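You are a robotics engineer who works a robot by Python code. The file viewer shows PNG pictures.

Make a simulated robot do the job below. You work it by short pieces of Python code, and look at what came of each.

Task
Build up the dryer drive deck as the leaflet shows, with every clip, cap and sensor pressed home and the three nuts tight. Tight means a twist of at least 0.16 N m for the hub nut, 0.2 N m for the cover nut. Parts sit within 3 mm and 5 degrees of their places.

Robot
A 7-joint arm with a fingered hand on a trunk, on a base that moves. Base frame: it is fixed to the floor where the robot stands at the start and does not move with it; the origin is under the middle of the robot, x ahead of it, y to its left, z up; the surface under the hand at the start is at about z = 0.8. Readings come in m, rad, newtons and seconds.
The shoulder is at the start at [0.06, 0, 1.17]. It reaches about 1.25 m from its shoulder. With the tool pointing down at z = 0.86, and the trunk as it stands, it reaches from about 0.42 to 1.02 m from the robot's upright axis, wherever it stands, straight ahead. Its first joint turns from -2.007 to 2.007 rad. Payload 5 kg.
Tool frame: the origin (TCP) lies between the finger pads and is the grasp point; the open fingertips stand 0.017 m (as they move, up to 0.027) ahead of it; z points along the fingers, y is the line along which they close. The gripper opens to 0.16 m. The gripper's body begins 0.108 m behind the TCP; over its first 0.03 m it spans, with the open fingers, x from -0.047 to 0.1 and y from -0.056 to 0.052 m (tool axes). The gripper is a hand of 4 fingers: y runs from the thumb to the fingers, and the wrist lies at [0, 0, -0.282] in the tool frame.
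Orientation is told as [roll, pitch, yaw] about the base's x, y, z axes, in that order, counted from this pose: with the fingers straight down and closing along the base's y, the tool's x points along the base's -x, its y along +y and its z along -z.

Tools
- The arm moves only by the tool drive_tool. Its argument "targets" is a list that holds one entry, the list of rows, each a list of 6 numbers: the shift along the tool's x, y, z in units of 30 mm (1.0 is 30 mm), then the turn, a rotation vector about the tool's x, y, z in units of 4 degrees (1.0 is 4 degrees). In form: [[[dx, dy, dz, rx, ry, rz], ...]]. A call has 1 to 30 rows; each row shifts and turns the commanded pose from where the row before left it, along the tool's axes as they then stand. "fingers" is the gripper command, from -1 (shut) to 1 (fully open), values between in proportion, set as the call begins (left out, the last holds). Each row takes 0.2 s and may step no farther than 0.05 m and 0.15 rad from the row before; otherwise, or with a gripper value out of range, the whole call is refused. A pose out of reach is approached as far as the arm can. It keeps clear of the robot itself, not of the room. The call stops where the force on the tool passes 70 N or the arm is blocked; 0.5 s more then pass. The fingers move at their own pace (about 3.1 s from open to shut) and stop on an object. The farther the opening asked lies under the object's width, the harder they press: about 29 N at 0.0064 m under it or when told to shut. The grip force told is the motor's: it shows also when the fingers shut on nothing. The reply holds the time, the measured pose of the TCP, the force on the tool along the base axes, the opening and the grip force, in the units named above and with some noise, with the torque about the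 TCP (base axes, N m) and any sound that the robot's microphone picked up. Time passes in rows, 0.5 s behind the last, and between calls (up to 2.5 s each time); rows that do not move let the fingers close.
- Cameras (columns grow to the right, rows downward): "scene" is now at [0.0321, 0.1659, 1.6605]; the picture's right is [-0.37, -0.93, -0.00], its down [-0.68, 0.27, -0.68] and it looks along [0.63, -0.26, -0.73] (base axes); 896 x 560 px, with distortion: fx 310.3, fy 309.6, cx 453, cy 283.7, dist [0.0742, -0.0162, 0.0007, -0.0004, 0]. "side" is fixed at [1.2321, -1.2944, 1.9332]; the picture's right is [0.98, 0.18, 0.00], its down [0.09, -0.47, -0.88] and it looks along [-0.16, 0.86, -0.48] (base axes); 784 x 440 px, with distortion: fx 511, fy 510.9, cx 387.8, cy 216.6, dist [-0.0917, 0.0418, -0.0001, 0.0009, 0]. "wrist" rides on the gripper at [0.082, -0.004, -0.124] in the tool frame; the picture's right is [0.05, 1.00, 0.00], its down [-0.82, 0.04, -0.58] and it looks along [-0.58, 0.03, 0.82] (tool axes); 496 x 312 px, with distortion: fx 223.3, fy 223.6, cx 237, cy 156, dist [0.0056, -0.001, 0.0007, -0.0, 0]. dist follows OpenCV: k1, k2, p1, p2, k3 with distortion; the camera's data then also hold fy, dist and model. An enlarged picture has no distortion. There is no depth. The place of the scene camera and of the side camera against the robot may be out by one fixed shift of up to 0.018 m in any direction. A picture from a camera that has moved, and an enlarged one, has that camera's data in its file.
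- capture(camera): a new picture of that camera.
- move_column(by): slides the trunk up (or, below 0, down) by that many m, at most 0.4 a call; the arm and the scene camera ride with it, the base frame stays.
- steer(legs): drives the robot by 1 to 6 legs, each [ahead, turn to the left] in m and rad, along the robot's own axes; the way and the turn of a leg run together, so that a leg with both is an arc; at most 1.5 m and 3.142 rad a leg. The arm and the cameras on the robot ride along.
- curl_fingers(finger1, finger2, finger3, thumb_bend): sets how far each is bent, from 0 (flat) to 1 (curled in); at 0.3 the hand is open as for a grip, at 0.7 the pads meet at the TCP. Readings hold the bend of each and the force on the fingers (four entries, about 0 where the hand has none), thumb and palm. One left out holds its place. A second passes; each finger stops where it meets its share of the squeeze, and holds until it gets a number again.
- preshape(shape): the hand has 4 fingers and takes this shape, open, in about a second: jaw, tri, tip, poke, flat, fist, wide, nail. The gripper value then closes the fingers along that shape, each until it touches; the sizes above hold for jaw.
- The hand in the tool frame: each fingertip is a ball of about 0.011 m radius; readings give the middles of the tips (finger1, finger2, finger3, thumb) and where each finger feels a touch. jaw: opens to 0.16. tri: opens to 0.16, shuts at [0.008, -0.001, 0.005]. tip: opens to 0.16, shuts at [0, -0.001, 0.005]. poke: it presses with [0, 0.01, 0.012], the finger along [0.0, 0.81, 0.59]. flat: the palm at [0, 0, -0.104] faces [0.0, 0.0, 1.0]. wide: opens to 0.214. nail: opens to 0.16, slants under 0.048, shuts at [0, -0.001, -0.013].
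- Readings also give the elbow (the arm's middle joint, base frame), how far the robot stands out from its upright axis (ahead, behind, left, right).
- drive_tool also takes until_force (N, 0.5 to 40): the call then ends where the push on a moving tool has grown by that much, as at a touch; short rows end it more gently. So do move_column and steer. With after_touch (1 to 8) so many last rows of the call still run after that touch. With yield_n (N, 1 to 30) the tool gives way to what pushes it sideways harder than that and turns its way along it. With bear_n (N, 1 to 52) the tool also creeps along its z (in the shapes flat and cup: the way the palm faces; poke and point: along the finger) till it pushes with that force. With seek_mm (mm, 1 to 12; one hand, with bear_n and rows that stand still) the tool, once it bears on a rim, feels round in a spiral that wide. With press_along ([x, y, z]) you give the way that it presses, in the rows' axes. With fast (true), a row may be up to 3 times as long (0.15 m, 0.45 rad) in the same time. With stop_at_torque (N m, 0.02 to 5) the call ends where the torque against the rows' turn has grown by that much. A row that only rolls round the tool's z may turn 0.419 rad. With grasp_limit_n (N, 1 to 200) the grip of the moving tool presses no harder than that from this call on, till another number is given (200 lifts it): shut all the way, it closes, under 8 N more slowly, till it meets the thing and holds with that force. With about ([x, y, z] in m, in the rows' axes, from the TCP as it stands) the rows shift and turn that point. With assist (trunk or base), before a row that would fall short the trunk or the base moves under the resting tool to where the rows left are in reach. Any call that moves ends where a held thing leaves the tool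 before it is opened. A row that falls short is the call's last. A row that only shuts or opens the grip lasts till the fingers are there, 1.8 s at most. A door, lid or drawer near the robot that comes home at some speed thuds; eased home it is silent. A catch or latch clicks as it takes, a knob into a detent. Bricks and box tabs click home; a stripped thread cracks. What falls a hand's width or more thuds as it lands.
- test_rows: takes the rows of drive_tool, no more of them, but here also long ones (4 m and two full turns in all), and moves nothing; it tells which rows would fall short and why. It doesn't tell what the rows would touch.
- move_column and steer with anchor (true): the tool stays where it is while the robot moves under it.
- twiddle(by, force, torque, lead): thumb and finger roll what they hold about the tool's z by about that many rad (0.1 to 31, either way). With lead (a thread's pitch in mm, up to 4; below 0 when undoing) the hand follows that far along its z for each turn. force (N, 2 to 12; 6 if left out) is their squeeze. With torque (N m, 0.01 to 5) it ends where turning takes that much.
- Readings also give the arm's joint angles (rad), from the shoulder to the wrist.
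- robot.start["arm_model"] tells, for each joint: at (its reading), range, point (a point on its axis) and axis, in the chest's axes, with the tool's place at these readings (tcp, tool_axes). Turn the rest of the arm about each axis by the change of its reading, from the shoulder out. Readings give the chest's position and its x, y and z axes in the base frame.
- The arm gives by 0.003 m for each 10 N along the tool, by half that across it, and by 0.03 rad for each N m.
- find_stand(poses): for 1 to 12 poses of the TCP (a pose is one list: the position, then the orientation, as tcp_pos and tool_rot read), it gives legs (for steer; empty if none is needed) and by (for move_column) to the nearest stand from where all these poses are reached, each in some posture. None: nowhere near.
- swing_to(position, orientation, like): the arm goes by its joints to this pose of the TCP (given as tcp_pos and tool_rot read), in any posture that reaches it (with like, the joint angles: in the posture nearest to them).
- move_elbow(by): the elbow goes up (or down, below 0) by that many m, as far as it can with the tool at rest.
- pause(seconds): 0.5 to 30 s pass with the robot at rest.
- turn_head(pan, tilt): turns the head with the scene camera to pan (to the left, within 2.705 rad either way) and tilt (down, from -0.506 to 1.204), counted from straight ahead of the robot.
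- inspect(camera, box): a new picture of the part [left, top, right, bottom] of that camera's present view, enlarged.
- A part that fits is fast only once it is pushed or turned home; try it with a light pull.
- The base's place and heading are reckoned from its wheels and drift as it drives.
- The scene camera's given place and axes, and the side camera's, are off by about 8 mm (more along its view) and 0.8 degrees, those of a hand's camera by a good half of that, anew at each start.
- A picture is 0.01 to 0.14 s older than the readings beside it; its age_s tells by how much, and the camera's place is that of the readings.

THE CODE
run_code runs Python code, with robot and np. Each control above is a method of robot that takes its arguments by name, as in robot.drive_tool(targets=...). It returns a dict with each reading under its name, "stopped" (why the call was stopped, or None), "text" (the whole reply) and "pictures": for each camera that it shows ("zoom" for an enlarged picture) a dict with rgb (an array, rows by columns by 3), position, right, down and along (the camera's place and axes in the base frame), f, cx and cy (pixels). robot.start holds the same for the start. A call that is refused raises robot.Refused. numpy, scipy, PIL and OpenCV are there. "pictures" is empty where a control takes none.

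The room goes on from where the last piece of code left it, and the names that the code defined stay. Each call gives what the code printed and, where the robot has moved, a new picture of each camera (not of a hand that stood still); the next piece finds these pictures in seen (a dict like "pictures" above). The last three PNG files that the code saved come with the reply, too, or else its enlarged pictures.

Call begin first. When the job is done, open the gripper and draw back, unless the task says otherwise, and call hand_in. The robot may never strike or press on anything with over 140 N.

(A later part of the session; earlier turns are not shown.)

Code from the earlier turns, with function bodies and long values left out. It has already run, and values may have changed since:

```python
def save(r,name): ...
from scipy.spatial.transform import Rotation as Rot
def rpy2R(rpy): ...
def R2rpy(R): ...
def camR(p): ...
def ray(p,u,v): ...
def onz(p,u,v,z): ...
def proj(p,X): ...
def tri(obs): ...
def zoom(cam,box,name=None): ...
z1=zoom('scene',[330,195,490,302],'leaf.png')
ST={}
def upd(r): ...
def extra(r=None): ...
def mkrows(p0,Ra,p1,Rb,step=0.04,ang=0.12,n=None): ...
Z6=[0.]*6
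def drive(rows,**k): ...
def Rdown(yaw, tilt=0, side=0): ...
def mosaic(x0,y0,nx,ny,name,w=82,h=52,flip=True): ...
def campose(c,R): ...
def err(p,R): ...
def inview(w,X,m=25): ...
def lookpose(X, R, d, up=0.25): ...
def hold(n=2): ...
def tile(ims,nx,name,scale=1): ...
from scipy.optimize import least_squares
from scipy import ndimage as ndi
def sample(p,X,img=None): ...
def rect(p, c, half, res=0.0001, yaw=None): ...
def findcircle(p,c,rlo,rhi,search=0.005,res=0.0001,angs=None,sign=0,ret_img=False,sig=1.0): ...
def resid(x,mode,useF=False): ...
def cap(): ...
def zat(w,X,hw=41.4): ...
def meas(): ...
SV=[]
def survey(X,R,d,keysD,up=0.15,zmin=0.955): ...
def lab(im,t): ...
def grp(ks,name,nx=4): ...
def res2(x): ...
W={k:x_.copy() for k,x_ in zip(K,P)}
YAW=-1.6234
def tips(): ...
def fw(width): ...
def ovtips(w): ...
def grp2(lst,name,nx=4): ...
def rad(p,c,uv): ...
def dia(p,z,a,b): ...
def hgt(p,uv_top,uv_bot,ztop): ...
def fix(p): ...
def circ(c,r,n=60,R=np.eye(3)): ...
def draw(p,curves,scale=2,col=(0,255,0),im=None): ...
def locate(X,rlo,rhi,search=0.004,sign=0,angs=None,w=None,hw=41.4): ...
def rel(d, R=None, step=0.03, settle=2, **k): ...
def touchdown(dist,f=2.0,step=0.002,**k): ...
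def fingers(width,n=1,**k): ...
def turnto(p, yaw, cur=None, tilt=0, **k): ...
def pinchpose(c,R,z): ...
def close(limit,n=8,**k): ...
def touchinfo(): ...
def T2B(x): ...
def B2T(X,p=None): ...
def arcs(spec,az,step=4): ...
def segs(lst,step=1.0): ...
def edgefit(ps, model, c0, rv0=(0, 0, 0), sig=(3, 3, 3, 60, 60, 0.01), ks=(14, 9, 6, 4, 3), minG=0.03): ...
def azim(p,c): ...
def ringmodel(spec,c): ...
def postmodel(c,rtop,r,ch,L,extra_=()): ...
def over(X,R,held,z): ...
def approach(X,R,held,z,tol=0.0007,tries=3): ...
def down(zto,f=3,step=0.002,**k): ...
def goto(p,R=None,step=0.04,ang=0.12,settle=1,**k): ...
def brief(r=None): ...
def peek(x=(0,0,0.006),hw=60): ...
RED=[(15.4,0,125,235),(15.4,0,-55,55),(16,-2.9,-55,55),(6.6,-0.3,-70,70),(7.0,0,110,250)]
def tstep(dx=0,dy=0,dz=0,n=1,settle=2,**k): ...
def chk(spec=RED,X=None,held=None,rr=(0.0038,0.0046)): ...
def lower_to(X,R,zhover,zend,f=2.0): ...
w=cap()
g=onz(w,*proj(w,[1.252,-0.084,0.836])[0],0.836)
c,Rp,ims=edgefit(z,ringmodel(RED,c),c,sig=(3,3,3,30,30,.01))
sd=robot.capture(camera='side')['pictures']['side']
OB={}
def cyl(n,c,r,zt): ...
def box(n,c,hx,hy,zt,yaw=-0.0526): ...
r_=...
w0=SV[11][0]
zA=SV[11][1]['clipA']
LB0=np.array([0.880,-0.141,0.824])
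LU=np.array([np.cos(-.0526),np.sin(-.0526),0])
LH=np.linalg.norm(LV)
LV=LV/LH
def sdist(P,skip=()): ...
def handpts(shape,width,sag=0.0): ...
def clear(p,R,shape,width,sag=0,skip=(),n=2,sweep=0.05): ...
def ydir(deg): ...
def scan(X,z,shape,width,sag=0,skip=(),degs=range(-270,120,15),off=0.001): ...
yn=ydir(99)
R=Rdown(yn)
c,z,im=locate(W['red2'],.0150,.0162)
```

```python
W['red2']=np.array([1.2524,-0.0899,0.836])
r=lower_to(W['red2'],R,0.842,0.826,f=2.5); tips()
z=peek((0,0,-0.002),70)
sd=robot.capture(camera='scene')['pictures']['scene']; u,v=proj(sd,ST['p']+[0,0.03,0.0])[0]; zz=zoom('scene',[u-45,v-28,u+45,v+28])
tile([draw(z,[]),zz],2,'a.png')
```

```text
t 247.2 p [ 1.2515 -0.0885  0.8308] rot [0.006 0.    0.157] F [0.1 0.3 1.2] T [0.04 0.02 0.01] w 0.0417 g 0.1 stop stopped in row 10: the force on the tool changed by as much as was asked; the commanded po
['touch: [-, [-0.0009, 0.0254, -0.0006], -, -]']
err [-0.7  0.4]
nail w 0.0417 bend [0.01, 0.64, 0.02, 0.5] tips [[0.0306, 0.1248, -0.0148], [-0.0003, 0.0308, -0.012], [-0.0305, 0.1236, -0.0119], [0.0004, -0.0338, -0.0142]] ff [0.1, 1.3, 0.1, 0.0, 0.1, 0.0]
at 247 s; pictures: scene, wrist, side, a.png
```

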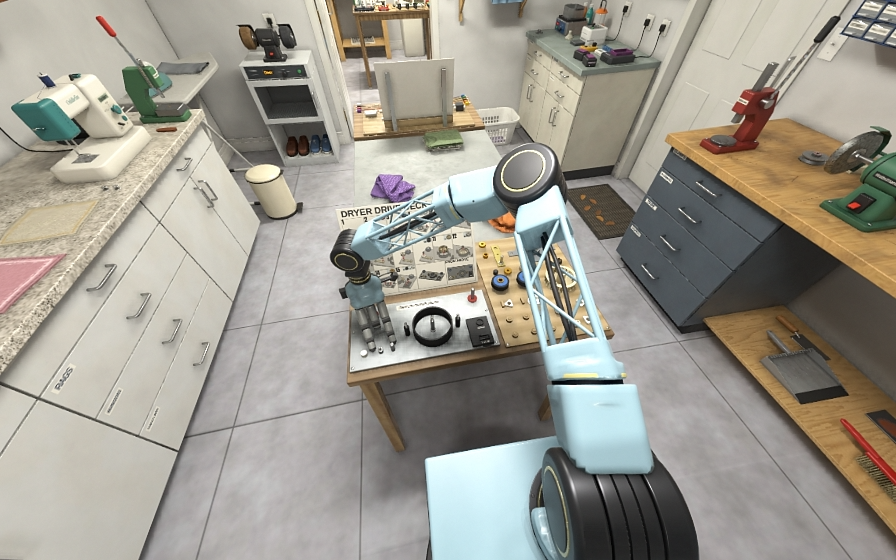

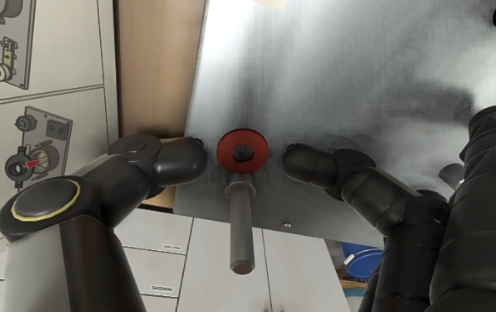

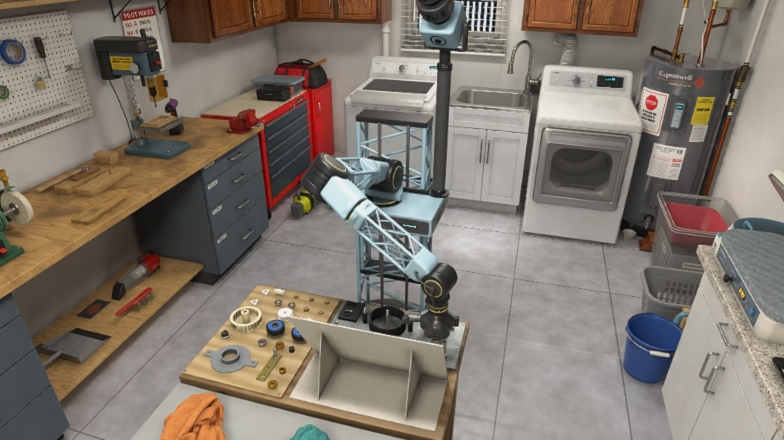

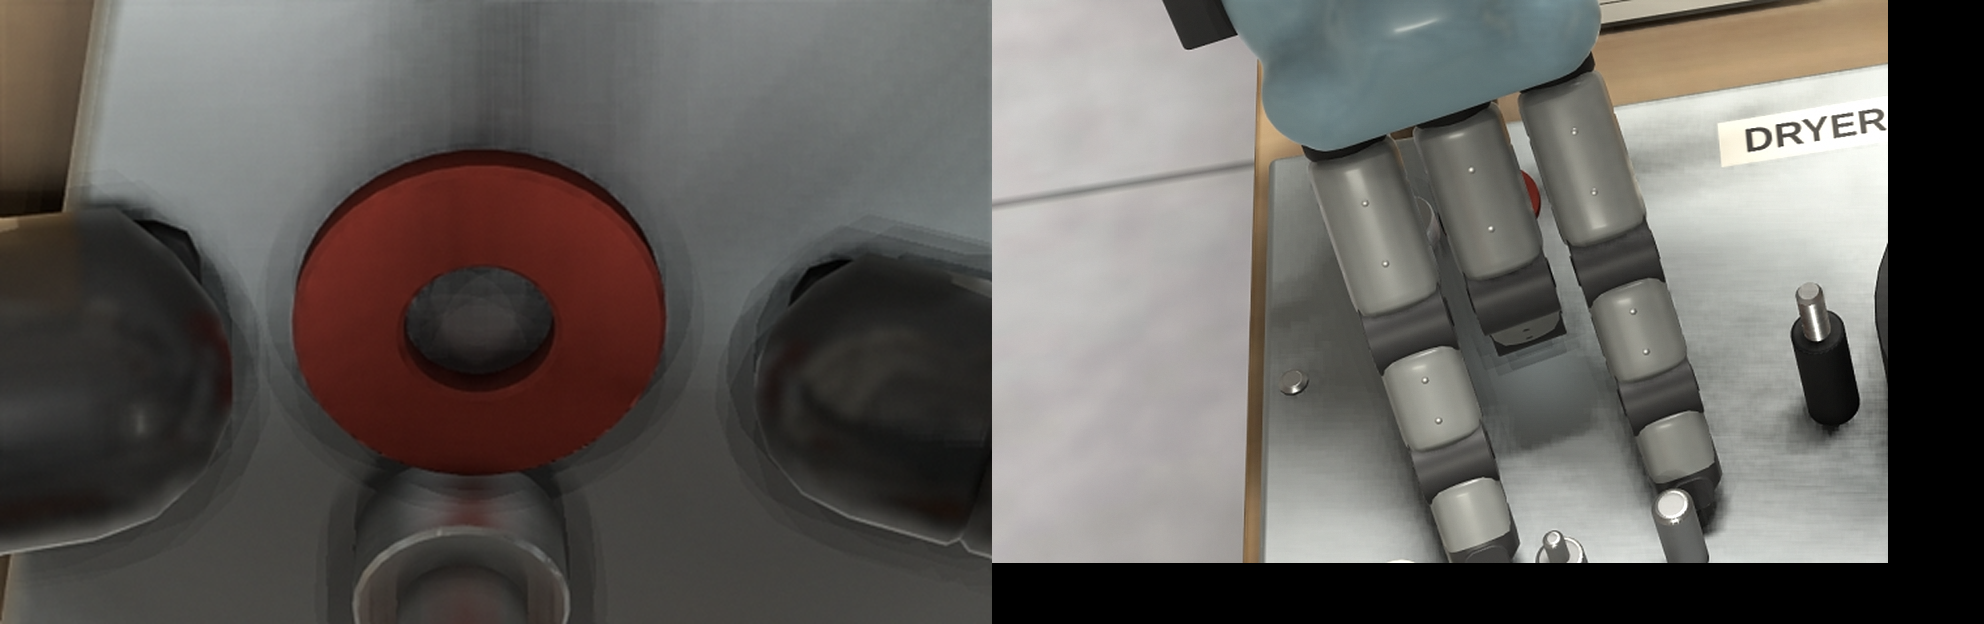

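```python
r=drive([Z6]*10,fingers=-1.0,grasp_limit_n=5,bear_n=3); brief(); tips(); touchinfo(); a=peek((0,0,-0.002),60)
r=rel([0,0,0.008],step=0.002); brief(); tips(); touchinfo(); b=peek((0,0,-0.002),60)
tile([a,b],2,'a.png',2)
```

```text
t 250.7 p [ 1.2509 -0.0874  0.8367] rot [0.025 0.002 0.157] F [-0.6  2.   5.8] T [0.66 0.12 0.03] w 0.0213 g 4.4 stop 
nail w 0.0213 bend [0.17, 0.71, 0.17, 0.54] tips [[0.0298, 0.1072, -0.0019], [0.0001, 0.0206, -0.0115], [-0.0303, 0.1066, -0.0021], [-0.0003, -0.0263, -0.0139]] ff [3.1, 4.7, 3.1, 0.0, 4.6, 0.0]
['touch: [[0.0299, 0.1066, 0.0064], [-0.0031, 0.0144, -0.0022], [-0.0301, 0.1074, 0.0072], [0.0009, -0.0174, -0.0021]]']
t 252.2 p [ 1.251  -0.0894  0.8427] rot [0.005 0.004 0.157] F [-0.3  0.2  0.7] T [0.1  0.   0.01] w 0.0213 g 5.2 stop 
nail w 0.0213 bend [0.21, 0.71, 0.21, 0.54] tips [[0.0304, 0.1002, 0.0016], [0.0001, 0.0206, -0.0115], [-0.0296, 0.1013, 0.0011], [-0.0003, -0.0263, -0.0139]] ff [0.4, 4.8, 0.5, 0.1, 4.7, 0.0]
['touch: [[0.0296, 0.101, 0.0107], [-0.0033, 0.0146, -0.0016], [-0.0294, 0.1015, 0.0111], [0.001, -0.0171, -0.0025]]']
at 252 s; pictures: scene, wrist, side, a.png
```

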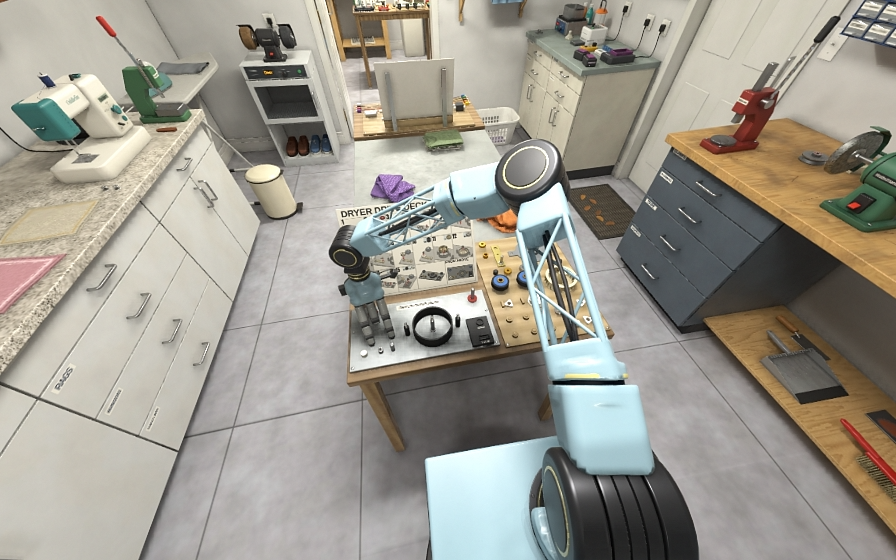

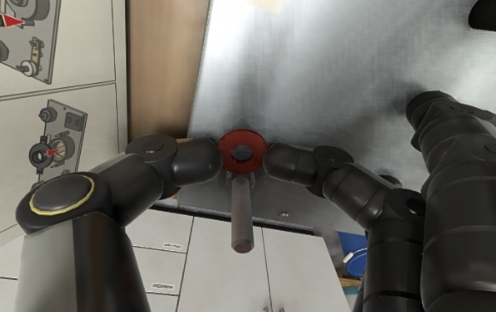

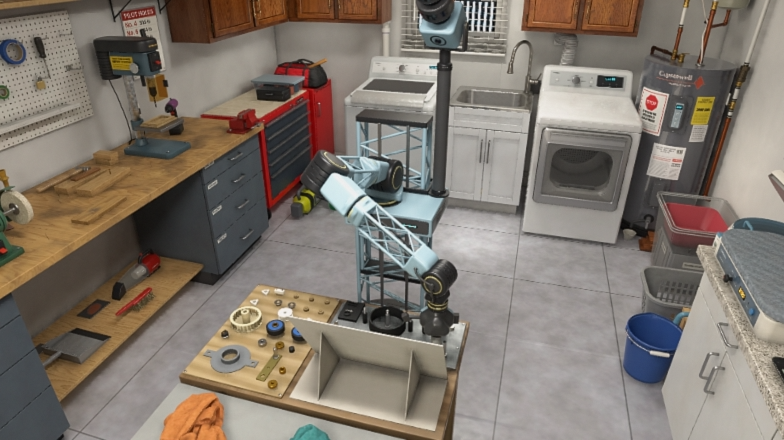

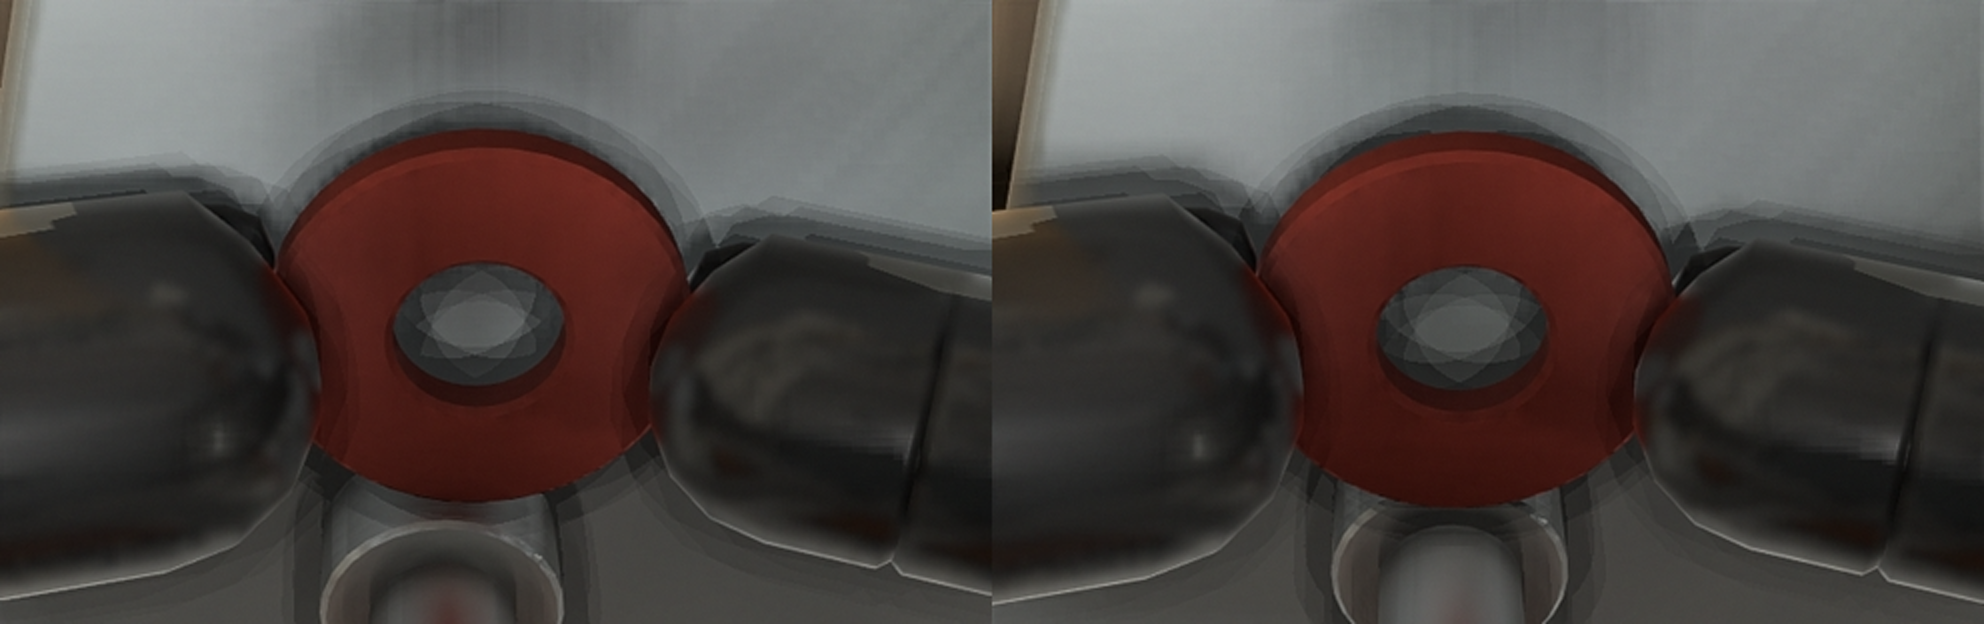

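```python
def carry(p,yaw=None,v=0.02,wv=0.07,tilt=0,side=0,settle=3,R=None,**k):
    # eased move; yaw runs without wrap-around
    p0=ST['p'].copy(); p=np.array(p,float); y0=ST['yaw']; Ra=ST['R']
    if yaw is None: yaw=y0; Rend=Ra if R is None else R
    else: Rend=Rdown(yaw,tilt,side) if R is None else R
    Ez0=Rot.from_euler('z',-y0).as_matrix()@Ra; Ez1=Rot.from_euler('z',-yaw).as_matrix()@Rend
    dv=Rot.from_matrix(Ez0.T@Ez1).as_rotvec()
    n=int(max(2,np.ceil(1.57*np.linalg.norm(p-p0)/v),np.ceil(1.57*(abs(yaw-y0)+np.linalg.norm(dv))/wv)))
    segsN=int(np.ceil(n/27)); per=int(np.ceil(n/segsN))
    pa=p0
    for sgi in range(segsN):
        rows=[]
        for i in range(1,per+1):
            s_=(sgi+(1-np.cos(np.pi*i/per))/2)/segsN
            pb=p0+(p-p0)*s_; Rb=Rot.from_euler('z',y0+(yaw-y0)*s_).as_matrix()@Ez0@Rot.from_rotvec(dv*s_).as_matrix()
            rows+=mkrows(pa,Ra,pb,Rb,n=1); pa,Ra=pb,Rb
        r=drive(rows+([Z6]*settle if sgi==segsN-1 else []),**k)
        if r['stopped']:
            print('STOPPED',r['stopped']); ST['yaw']=y0+(yaw-y0)*s_; yy=R2rpy(ST['R'])[2]; ST['yaw']=yy+2*np.pi*np.round((ST['yaw']-yy)/2/np.pi); raise Exception('stopped')
    ST['yaw']=yaw; return r
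def edgefit(ps,model,c0,rv0=(0,0,0),sig=(3,3,3,60,60,0.01),ks=(14,9,6,4,3),minG=0.03,quiet=False):
    ps=ps if isinstance(ps,list) else [ps]; x=np.zeros(6); c0=np.array(c0,float); Rb=Rot.from_rotvec(rv0).as_matrix(); sig=np.array(sig,float)
    M=[model(p) if callable(model) else model for p in ps]
    Is=[ndi.gaussian_filter(np.sqrt(p['rgb'].astype(np.float32)+8),(0.8,0.8,0)) for p in ps]
    def world(x,P): return c0+x[:3]*1e-3+P@(Rot.from_rotvec(x[3:]*1e-3).as_matrix()@Rb).T
    for k in ks:
        data=[]
        for p,(P,T),I in zip(ps,M,Is):
            uv=proj(p,world(x,P)); t=proj(p,world(x,P+T*1e-4))-uv; t/=np.linalg.norm(t,axis=1,keepdims=True); nn=np.stack([-t[:,1],t[:,0]],1)
            s_=np.arange(-k-1,k+1.01,0.5); Q=uv[:,None]+s_[None,:,None]*nn[:,None]
            v=sum(np.stack([ndi.map_coordinates(I[...,c],[Q[...,1]+o*t[:,1:2],Q[...,0]+o*t[:,0:1]],order=1,cval=np.nan) for c in range(3)],-1) for o in (-1.5,0,1.5))/3
            g=np.nan_to_num(np.linalg.norm(v[:,2:]-v[:,:-2],axis=-1)); s2=s_[1:-1]
            pk=np.zeros_like(g); pk[:,1:-1]=g[:,1:-1]*((g[:,1:-1]>=g[:,2:])&(g[:,1:-1]>=g[:,:-2]))
            i=(np.sqrt(pk)*np.exp(-0.5*(s2/(0.9*k))**2)).argmax(1); j=np.arange(len(i)); i=np.clip(i,1,len(s2)-2)
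            a,b,c_=g[j,i-1],g[j,i],g[j,i+1]; off=s2[i]+0.5*np.clip(0.5*(a-c_)/np.minimum(a-2*b+c_,-1e-6),-1,1)
            wt=np.clip(pk[j,i]/0.3,0,1)**.5*(pk[j,i]>minG)
            data.append((p,P,uv+off[:,None]*nn,nn,wt))
        fs=max(0.7,k/4)
        def raw(y): return np.concatenate([((proj(p,world(y*sig,P))-e)*nn).sum(1)*wt for p,P,e,nn,wt in data])
        def f(y):
            e=raw(y); return np.r_[np.sign(e)*fs*np.sqrt(np.log1p((e/fs)**2))*0.4,y]
        s_=least_squares(f,x/sig); x=s_.x*sig
    e=np.abs(raw(s_.x)); wt=np.concatenate([d[4] for d in data])
    Rp=Rot.from_rotvec(x[3:]*1e-3).as_matrix()@Rb
    ims=[draw(p,[np.repeat(world(x,P),2,0)]) for p,(P,T) in zip(ps,M)]
    if not quiet: print('fit c',c0+x[:3]*1e-3,'d',np.round(x[:3],2),'rot deg',np.round(np.degrees(Rot.from_matrix(Rp).as_rotvec()),2),'inl',round(float(((e<1)&(wt>0)).mean()),2))
    return c0+x[:3]*1e-3,Rp,ims
carry(ST['p']+[-0.002,0,0.085],v=0.008); tips()
HELD=np.array([0,-0.002,-0.0048]); 
z=peek(HELD); c0=z['tcp']+z['Rt']@HELD
c,Rp,ims=edgefit(z,ringmodel(RED,c0),c0,sig=(3,3,1,100,100,.01)); HELD=B2T(c,z); print(HELD,z['Rt'].T@Rp[:,2])
R=Rdown(YAW); carry(over(W['axL'],R,HELD,0.93),YAW); approach(W['axL'],R,HELD,0.895)
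b=chk(X=W['axL']); tile([ims[0],b],2,'a.png')
```

```text
nail w 0.0213 bend [0.22, 0.71, 0.22, 0.54] tips [[0.0303, 0.1009, 0.0025], [0.0001, 0.0206, -0.0115], [-0.0296, 0.1016, 0.0023], [-0.0003, -0.0263, -0.0139]] ff [0.0, 4.7, 0.1, 0.0, 4.7, 0.0]
fit c [ 1.2514 -0.0893  0.9313] d [0.6  0.21 0.42] rot deg [-0.67 -0.04 -0.  ] inl 0.96
[-0.0006 -0.0019 -0.0052] [ 0.0019  0.0153 -0.9999]
approach err mm [-1.2  1.3 -0.6]
fit c [ 1.2779 -0.0849  0.8996] d [ 0.1  -0.03  0.03] rot deg [-0.51  1.55 -0.  ] inl 0.95
  part [-0.6556 -1.7809 -5.2503] normal [ 0.0085  0.0301 -0.9995]
  post [ 1.2786 -0.0857  0.8923] [-1.379  -1.0115  2.0683] 4.44
at 270 s; pictures: scene, wrist, side, a.png
```

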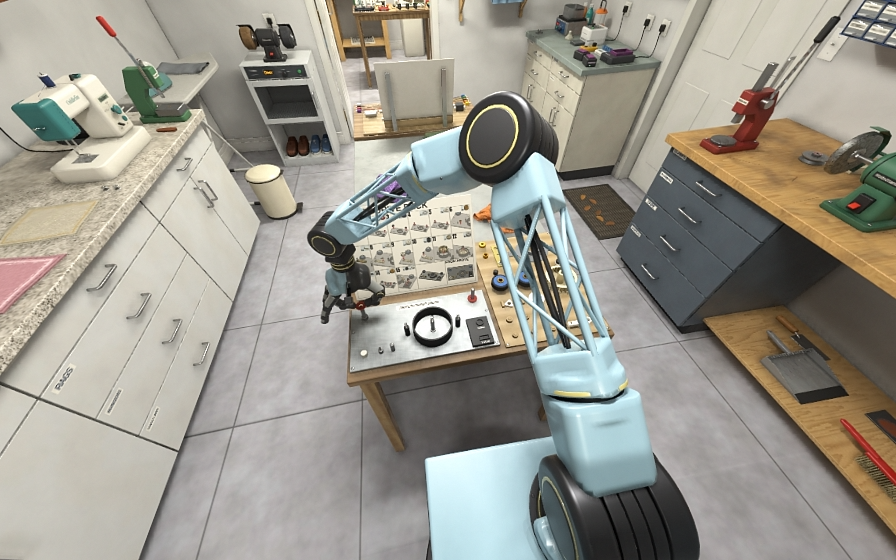

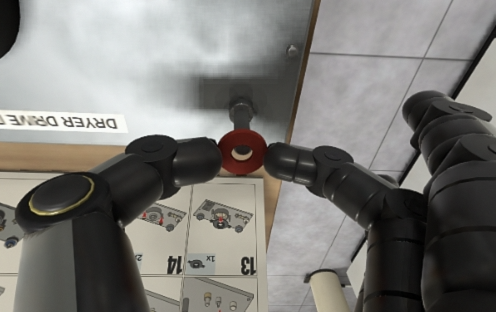

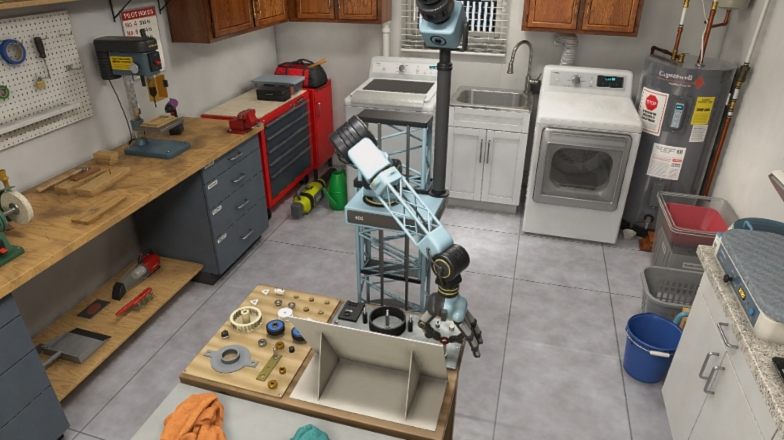

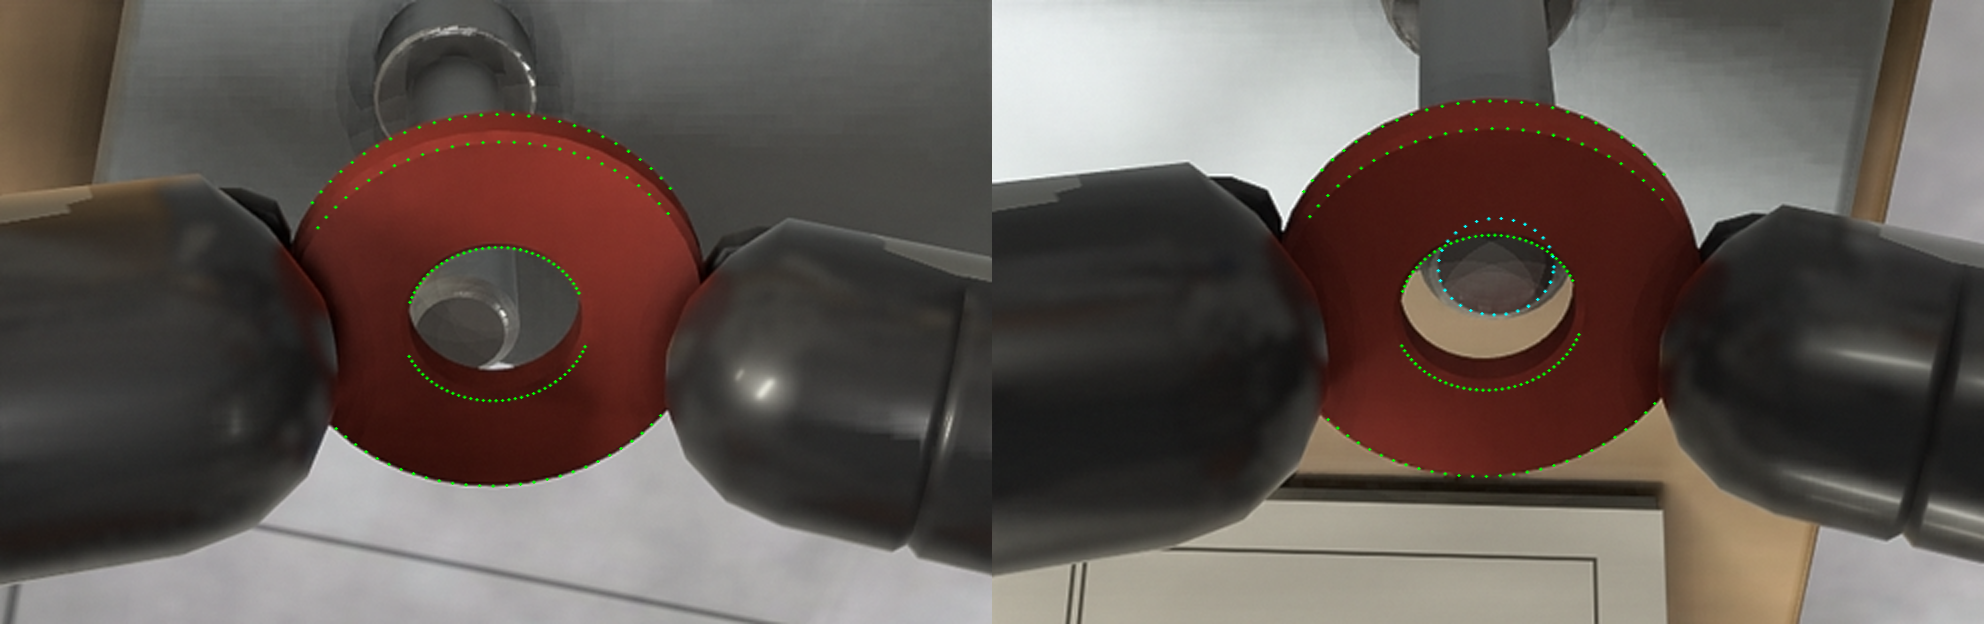

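```python
def offs(spec,X,held,rr=(0.0040,0.0047),fitpart=True):
    z=peek(held); c0=z['tcp']+z['Rt']@held
    if fitpart:
        c,Rp,ims=edgefit(z,ringmodel(spec,c0),c0,sig=(2,2,.3,100,100,.01),quiet=True); im=ims[0]; nrm=z['Rt'].T@Rp[:,2]
    else: c=c0; im=None; nrm=np.zeros(3)
    ca,r_,s_=findcircle(z,X,*rr,0.0025); im=draw(z,[circ(ca,r_)],im=im,col=(0,255,255))
    d=(B2T(ca,z)-B2T(c,z))*1e3; print('  off',np.round(d,2),'part',np.round(B2T(c,z)*1e3,1),'n',np.round(nrm[:2],3),'post',np.round((ca-X)[:2]*1e3,1),round(r_*1e3,2)); return d,im
def servo(spec,X,held,tol=0.45,n=5,gain=0.8,**k):
    for i in range(n):
        d,im=offs(spec,X,held,**k)
        if np.hypot(d[0],d[1])<tol: break
        tstep(gain*d[0],gain*d[1],0,settle=3)
    return im
a=servo(RED,W['axL'],HELD)
r=down(0.880,2.5,step=0.0015); d,b=offs(RED,W['axL'],HELD); tile([a,b],2,'a.png')
```

```text
off [-0.75  0.79  7.32] part [-0.7 -1.8 -5.3] n [0.008 0.03 ] post [-0.3  0.2] 4.42
  off [-0.07  0.84  7.72] part [-0.7 -1.8 -5.2] n [0.01  0.032] post [ 0.8 -1. ] 4.47
  off [-0.07  0.84  7.72] part [-0.7 -1.8 -5.2] n [0.01  0.032] post [ 0.8 -0.9] 4.46
  off [-0.13 -1.07  7.26] part [-0.7 -1.8 -5.2] n [0.01  0.032] post [-0.1 -0.9] 4.44
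  off [-0.28 -0.29  7.11] part [-0.7 -1.8 -5.3] n [0.009 0.03 ] post [-0.1 -0.6] 4.44
t 275.7 p [ 1.2794 -0.0855  0.8797] rot [ 0.004 -0.003 -1.632] F [-0.6  1.4  1.1] T [0.01 0.01 0.06] w 0.0217 g 4.8 stop 
  off [ 0.23  0.29 -7.39] part [-0.3 -1.7 -5.2] n [-0.111  0.038] post [-1.   0.4] 4.44
at 276 s; pictures: scene, wrist, side, a.png
```

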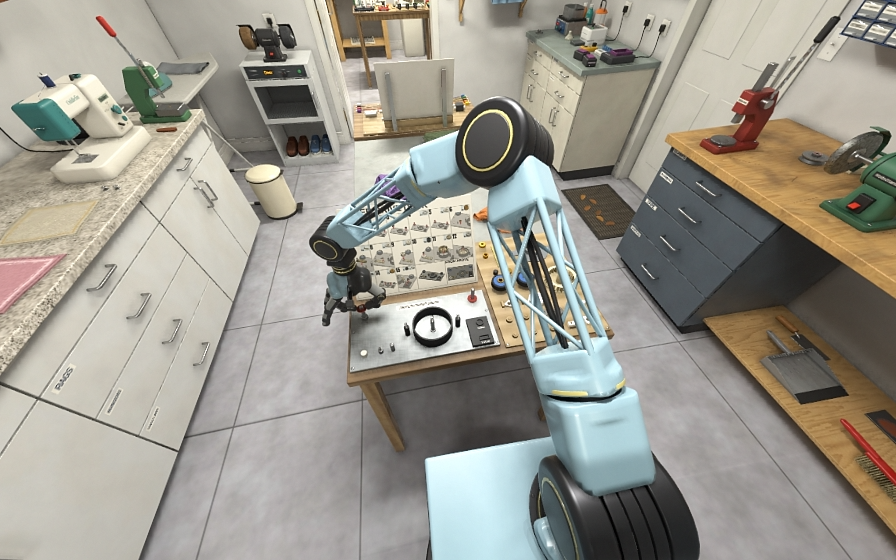

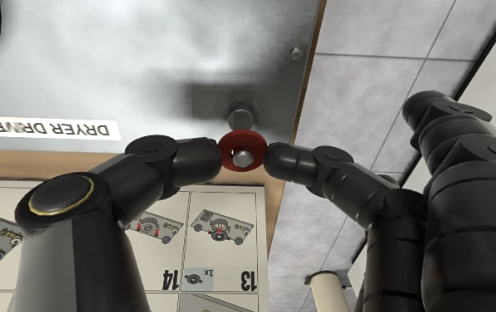

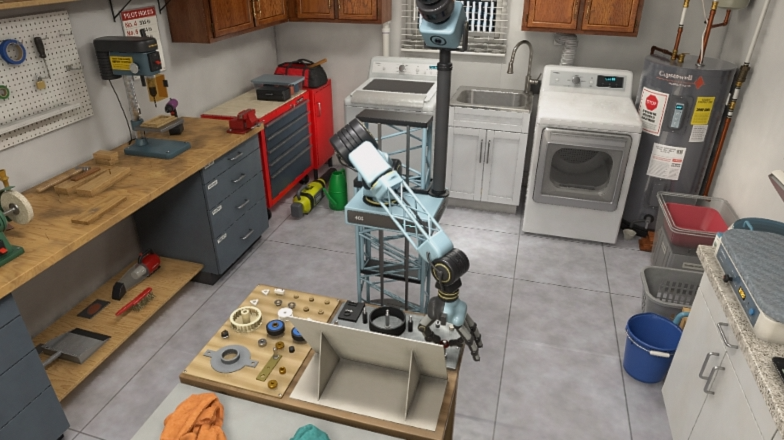

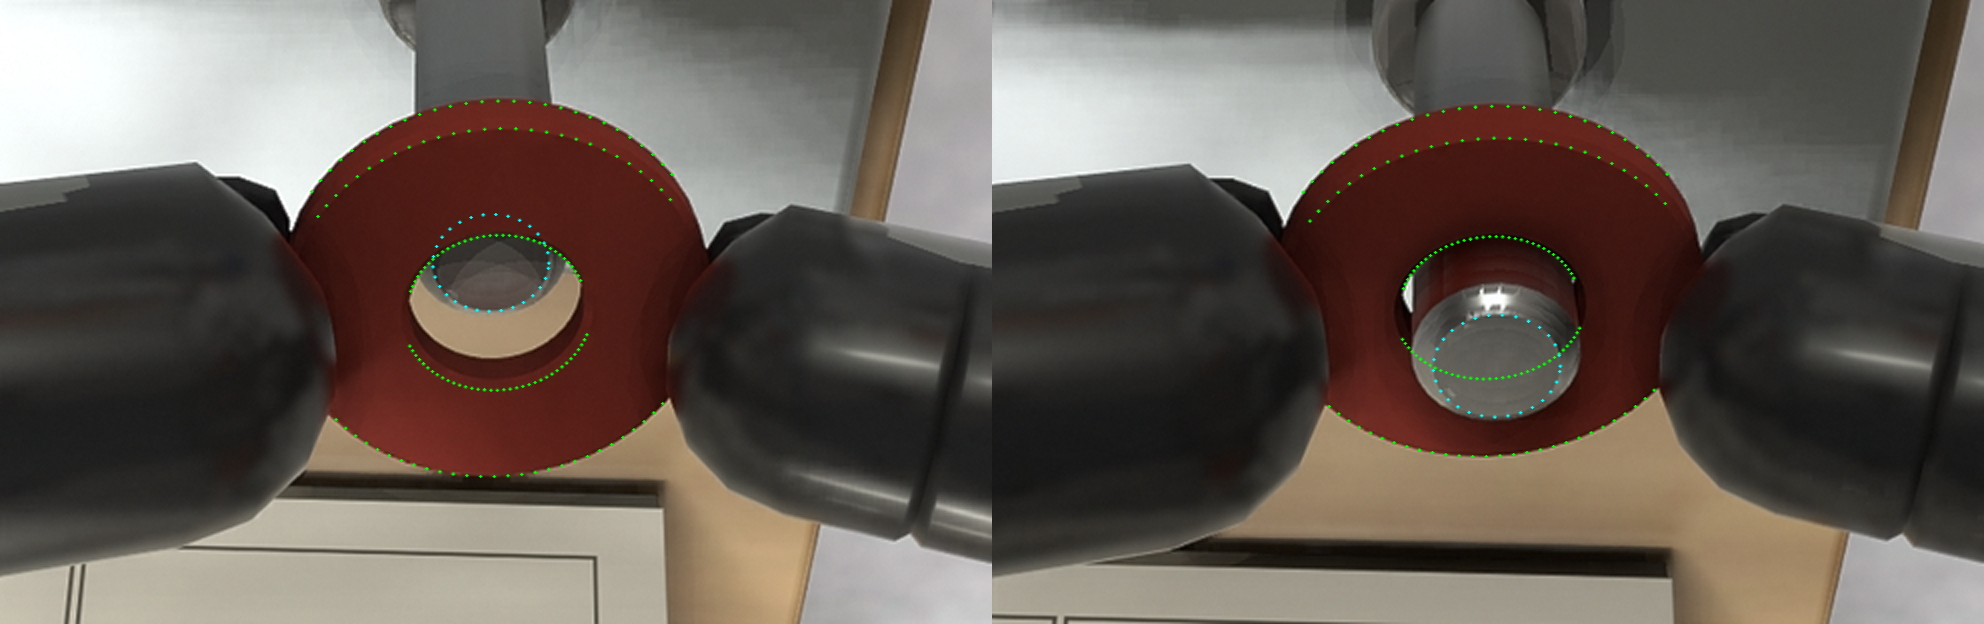

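```python
tstep(0.5,0.2,0)
r=down(0.855,3,step=0.003)
if not r['stopped']: r=down(0.837,2.5,step=0.0015)
tips(); touchinfo(); a=peek(HELD)
if ST['p'][2]<0.845:
    fingers(0.043,5); brief(); rel([0,0,0.10],step=0.012,until_force=4); brief()
    w=cap(); b=zat(w,W['axL']-[0,0,0.04],45); tile([a,b],2,'a.png',2)
else: tile([a],1,'a.png',2)
```

```text
t 278.7 p [ 1.2816 -0.0865  0.8563] rot [ 0.004 -0.002 -1.629] F [-0.6 -0.2 -0.2] T [0.02 0.   0.01] w 0.0217 g 5.3 stop 
t 281.5 p [ 1.2802 -0.0859  0.8424] rot [ 0.005 -0.003 -1.629] F [-0.9 -0.9  1. ] T [-0.03  0.02  0.01] w 0.0218 g 5.3 stop stopped in row 12: the force on the tool changed by as much as was asked; the commanded po
nail w 0.0218 bend [0.23, 0.71, 0.23, 0.53] tips [[0.0306, 0.1004, 0.0015], [0.0002, 0.0199, -0.0119], [-0.0303, 0.0993, 0.0024], [-0.0003, -0.0263, -0.0139]] ff [0.1, 5.1, 0.0, 0.1, 5.1, 0.0]
['touch: [-, [-0.0003, 0.0131, -0.0013], -, [-0.0008, -0.0172, -0.0017]]']
t 283.4 p [ 1.2803 -0.0859  0.8421] rot [ 0.005 -0.003 -1.629] F [-0.4  0.3 -0.7] T [-0.02 -0.01  0.02] w 0.0418 g 0.0 stop 
t 288.0 p [ 1.2827 -0.0848  0.9418] rot [ 0.005  0.004 -1.627] F [-0.6  0.3  0.1] T [ 0.    0.01 -0.03] w 0.0418 g 0.0 stop
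at 288 s; pictures: scene, wrist, side, a.png
```

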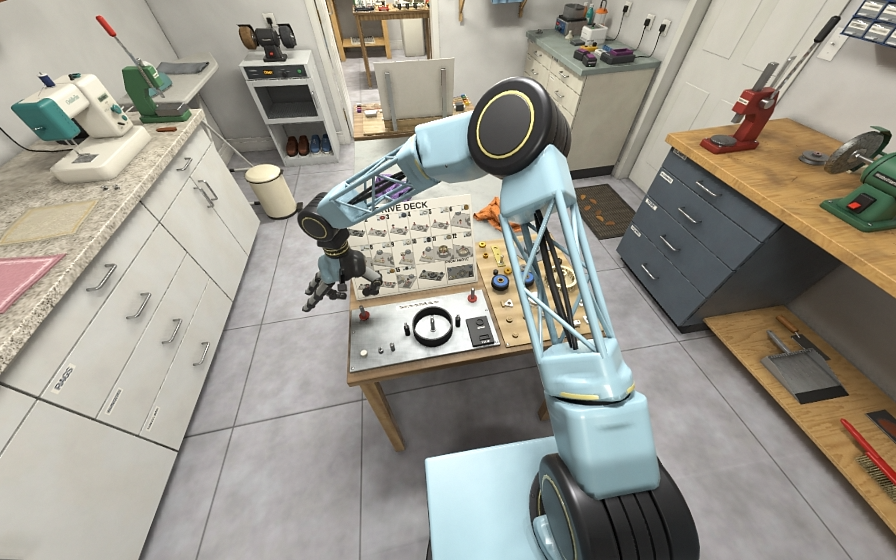

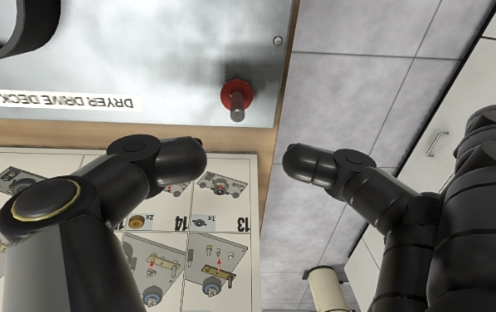

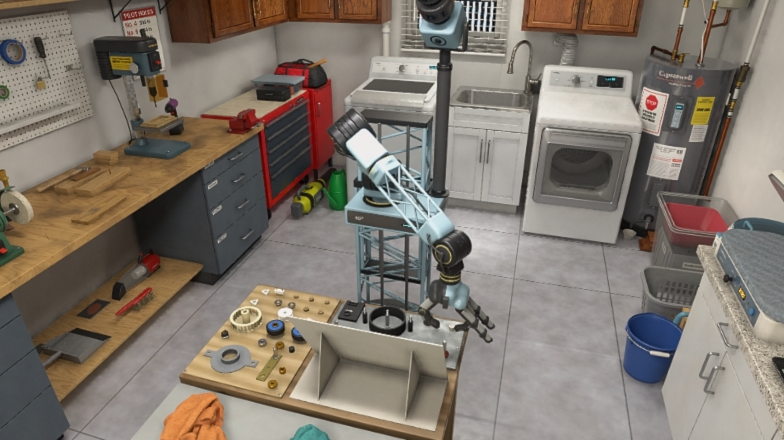

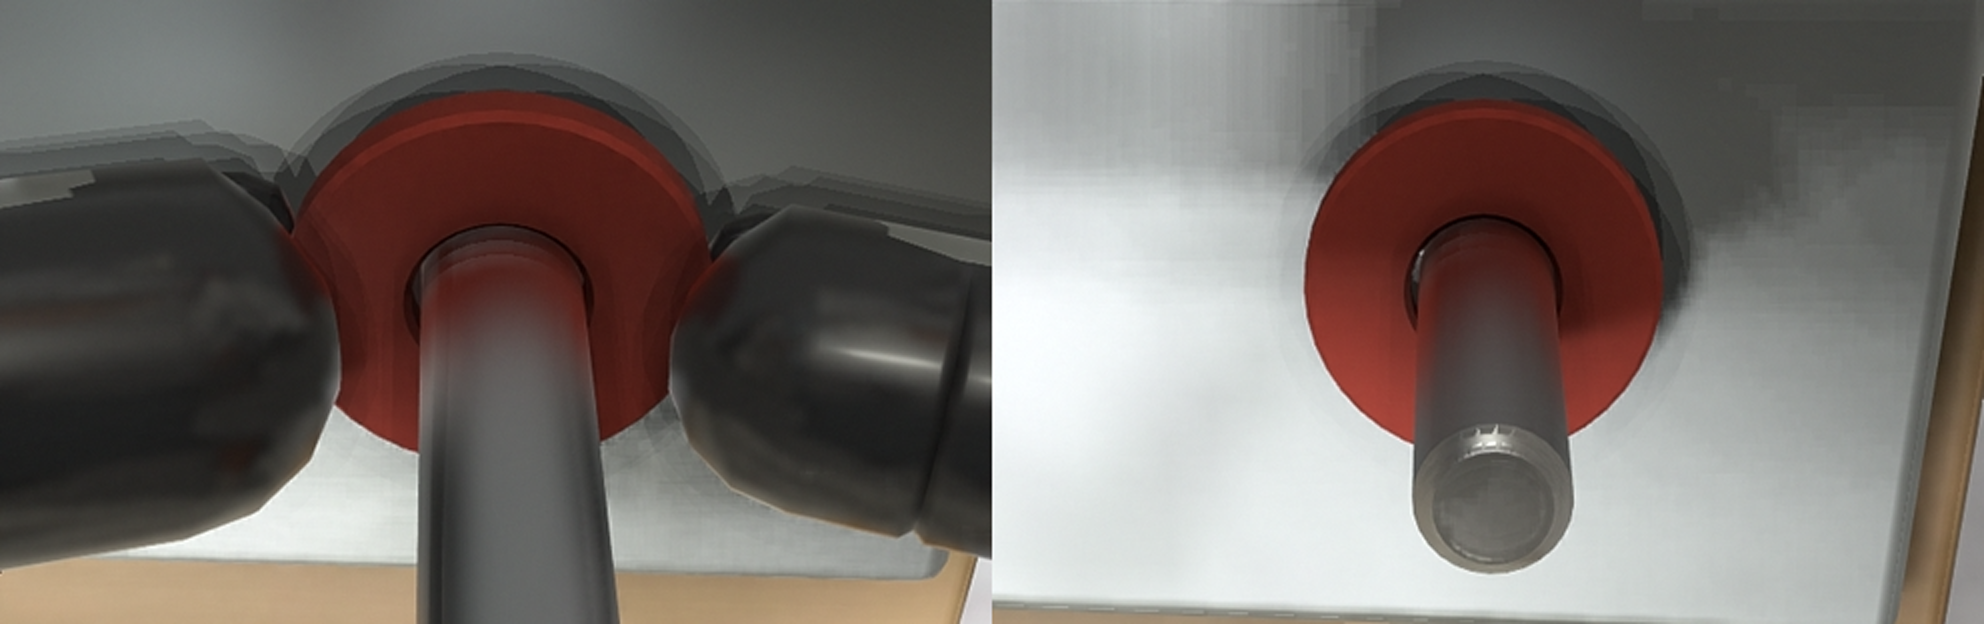

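```python
cyl('redL',W['axL'],.016,.846)
for k in ('rol1','rol2'):
    print(k); scan(W[k],0.856,'jaw',0.072,skip=(k,),degs=[-270,-240,-180,-120,-90,-60,-30,0,30,60,75,90])
for k in ('axR','axL'):
    print(k); scan(W[k],0.864,'jaw',0.072,skip=(k,),degs=[-180,-90,-30,-15,0,30,60,90])
```

```text
rol1
-270 [(-2.9, 'cap', 3), (10.8, 'clipA', 1)]
-240 [(4.9, 'rol2', 2), (5.7, 'clipA', 0)]
-180 [(-6.2, 'rol2', 1), (3.5, 'nut1', 2)]
-120 [(-5.2, 'cap', 2), (6.4, 'nut1', 0)]
-90 [(-2.2, 'cap', 1), (0.6, 'nut1', 0)]
-60 [(-5.8, 'cap', 0), (11.5, 'leaf', 2)]
-30 [(3.7, 'rol2', 3), (9.7, 'leaf', 0)]
0 [(-8.6, 'rol2', 3), (9.7, 'leaf', 0)]
30 [(8.7, 'nut1', 3), (9.1, 'blkA', 2)]
60 [(4.9, 'cap', 3), (5.4, 'clipA', 2)]
75 [(-3.1, 'cap', 3), (8.4, 'clipA', 2)]
90 [(-2.9, 'cap', 3), (10.8, 'clipA', 1)]
rol2
-270 [(0.1, 'pul', 1), (1.7, 'nutH', 3)]
-240 [(-7.0, 'pul', 0), (1.7, 'wheel', 2)]
-180 [(-7.7, 'rol1', 3), (-0.4, 'wheel', 0)]
-120 [(-0.3, 'nutH', 1), (12.8, 'pul', 3)]
-90 [(-2.9, 'nut1', 2), (-2.6, 'nutH', 0)]
-60 [(-1.7, 'nutH', 0), (2.9, 'nut1', 1)]
-30 [(-11.4, 'rol1', 2), (-2.5, 'nut1', 0)]
0 [(-5.3, 'rol1', 1), (0.7, 'wheel', 3)]
30 [(-11.1, 'rol1', 0), (8.8, 'blkB', 2)]
60 [(-7.4, 'pul', 2), (-0.8, 'nutH', 3)]
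75 [(-2.8, 'pul', 2), (-2.6, 'nutH', 3)]
90 [(0.1, 'pul', 1), (1.7, 'nutH', 3)]
axR
-180 [(13.9, 'rol1', 2), (21.9, 'redR', 3)]
-90 [(19.3, 'block', 3), (21.9, 'redR', 3)]
-30 [(21.9, 'redR', 3), (27.1, 'leafbase', 0)]
-15 [(21.9, 'redR', 3), (29.0, 'axRc', 3)]
0 [(21.6, 'rol1', 3), (21.9, 'redR', 3)]
30 [(17.6, 'block', 2), (18.0, 'rol1', 3)]
60 [(13.2, 'block', 2), (17.2, 'statS', 2)]
90 [(19.2, 'block', 0), (21.9, 'redR', 3)]
axL
-180 [(21.9, 'redL', 3), (28.1, 'leafbase', 2)]
-90 [(19.8, 'leafbase', 0), (21.9, 'redL', 3)]
-30 [(19.4, 'leafbase', 0), (21.9, 'redL', 3)]
-15 [(21.9, 'redL', 3), (22.0, 'leafbase', 0)]
0 [(21.9, 'redL', 3), (28.1, 'leafbase', 0)]
30 [(21.9, 'redL', 3), (29.0, 'axLc', 3)]
60 [(21.7, 'leafbase', 3), (21.9, 'redL', 3)]
90 [(19.8, 'leafbase', 3), (21.9, 'redL', 3)]
at 288 s; pictures: none, as the robot has not moved
```

```python
y3=ydir(30); R=Rdown(y3)
goto(ST['p']+[0,0,0.02]); upd(robot.preshape(shape='jaw')); fingers(0.074,1)
turnto(pinchpose(W['rol1'],R,0.96),y3); goto(pinchpose(W['rol1'],R,0.90),R,settle=3); tips()
W['rol1'][2]=0.8656
ROL=[(10.2,0,0,356),(7.2,0,0,356),(23.0,-3.0,125,235),(23.0,-3.0,-60,60)]
c,z,im=locate(W['rol1'],.0066,.0076,sign=1); 
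c2,r2,_=findcircle(z,c,.0095,.0112,0.001); c3,r3,_=findcircle(z,c-[0,0,.003],.021,.025,0.002); print(c2,r2,c3,r3)
im=draw(z,[circ(c2,r2),circ(c3,r3)],im=im); tile([im],1,'a.png')
```

```text
jaw w 0.0747 bend [0.52, 0.52, 0.52, 0.51] tips [[0.0297, 0.0481, 0.0062], [0.0004, 0.0463, 0.0058], [-0.0295, 0.0464, 0.0055], [-0.0001, -0.05, 0.0039]] ff [0.0, 0.0, 0.0, 0.0, 0.0, 0.0]
loc [ 0.8189 -0.1036  0.8656] d [-2.3  1.   0. ] r 6.6 s 0.56
[ 0.8191 -0.1038  0.8656] 0.010925000000000004 [ 0.8191 -0.1038  0.8626] 0.023844999999999984
at 297 s; pictures: scene, wrist, side, a.png
```

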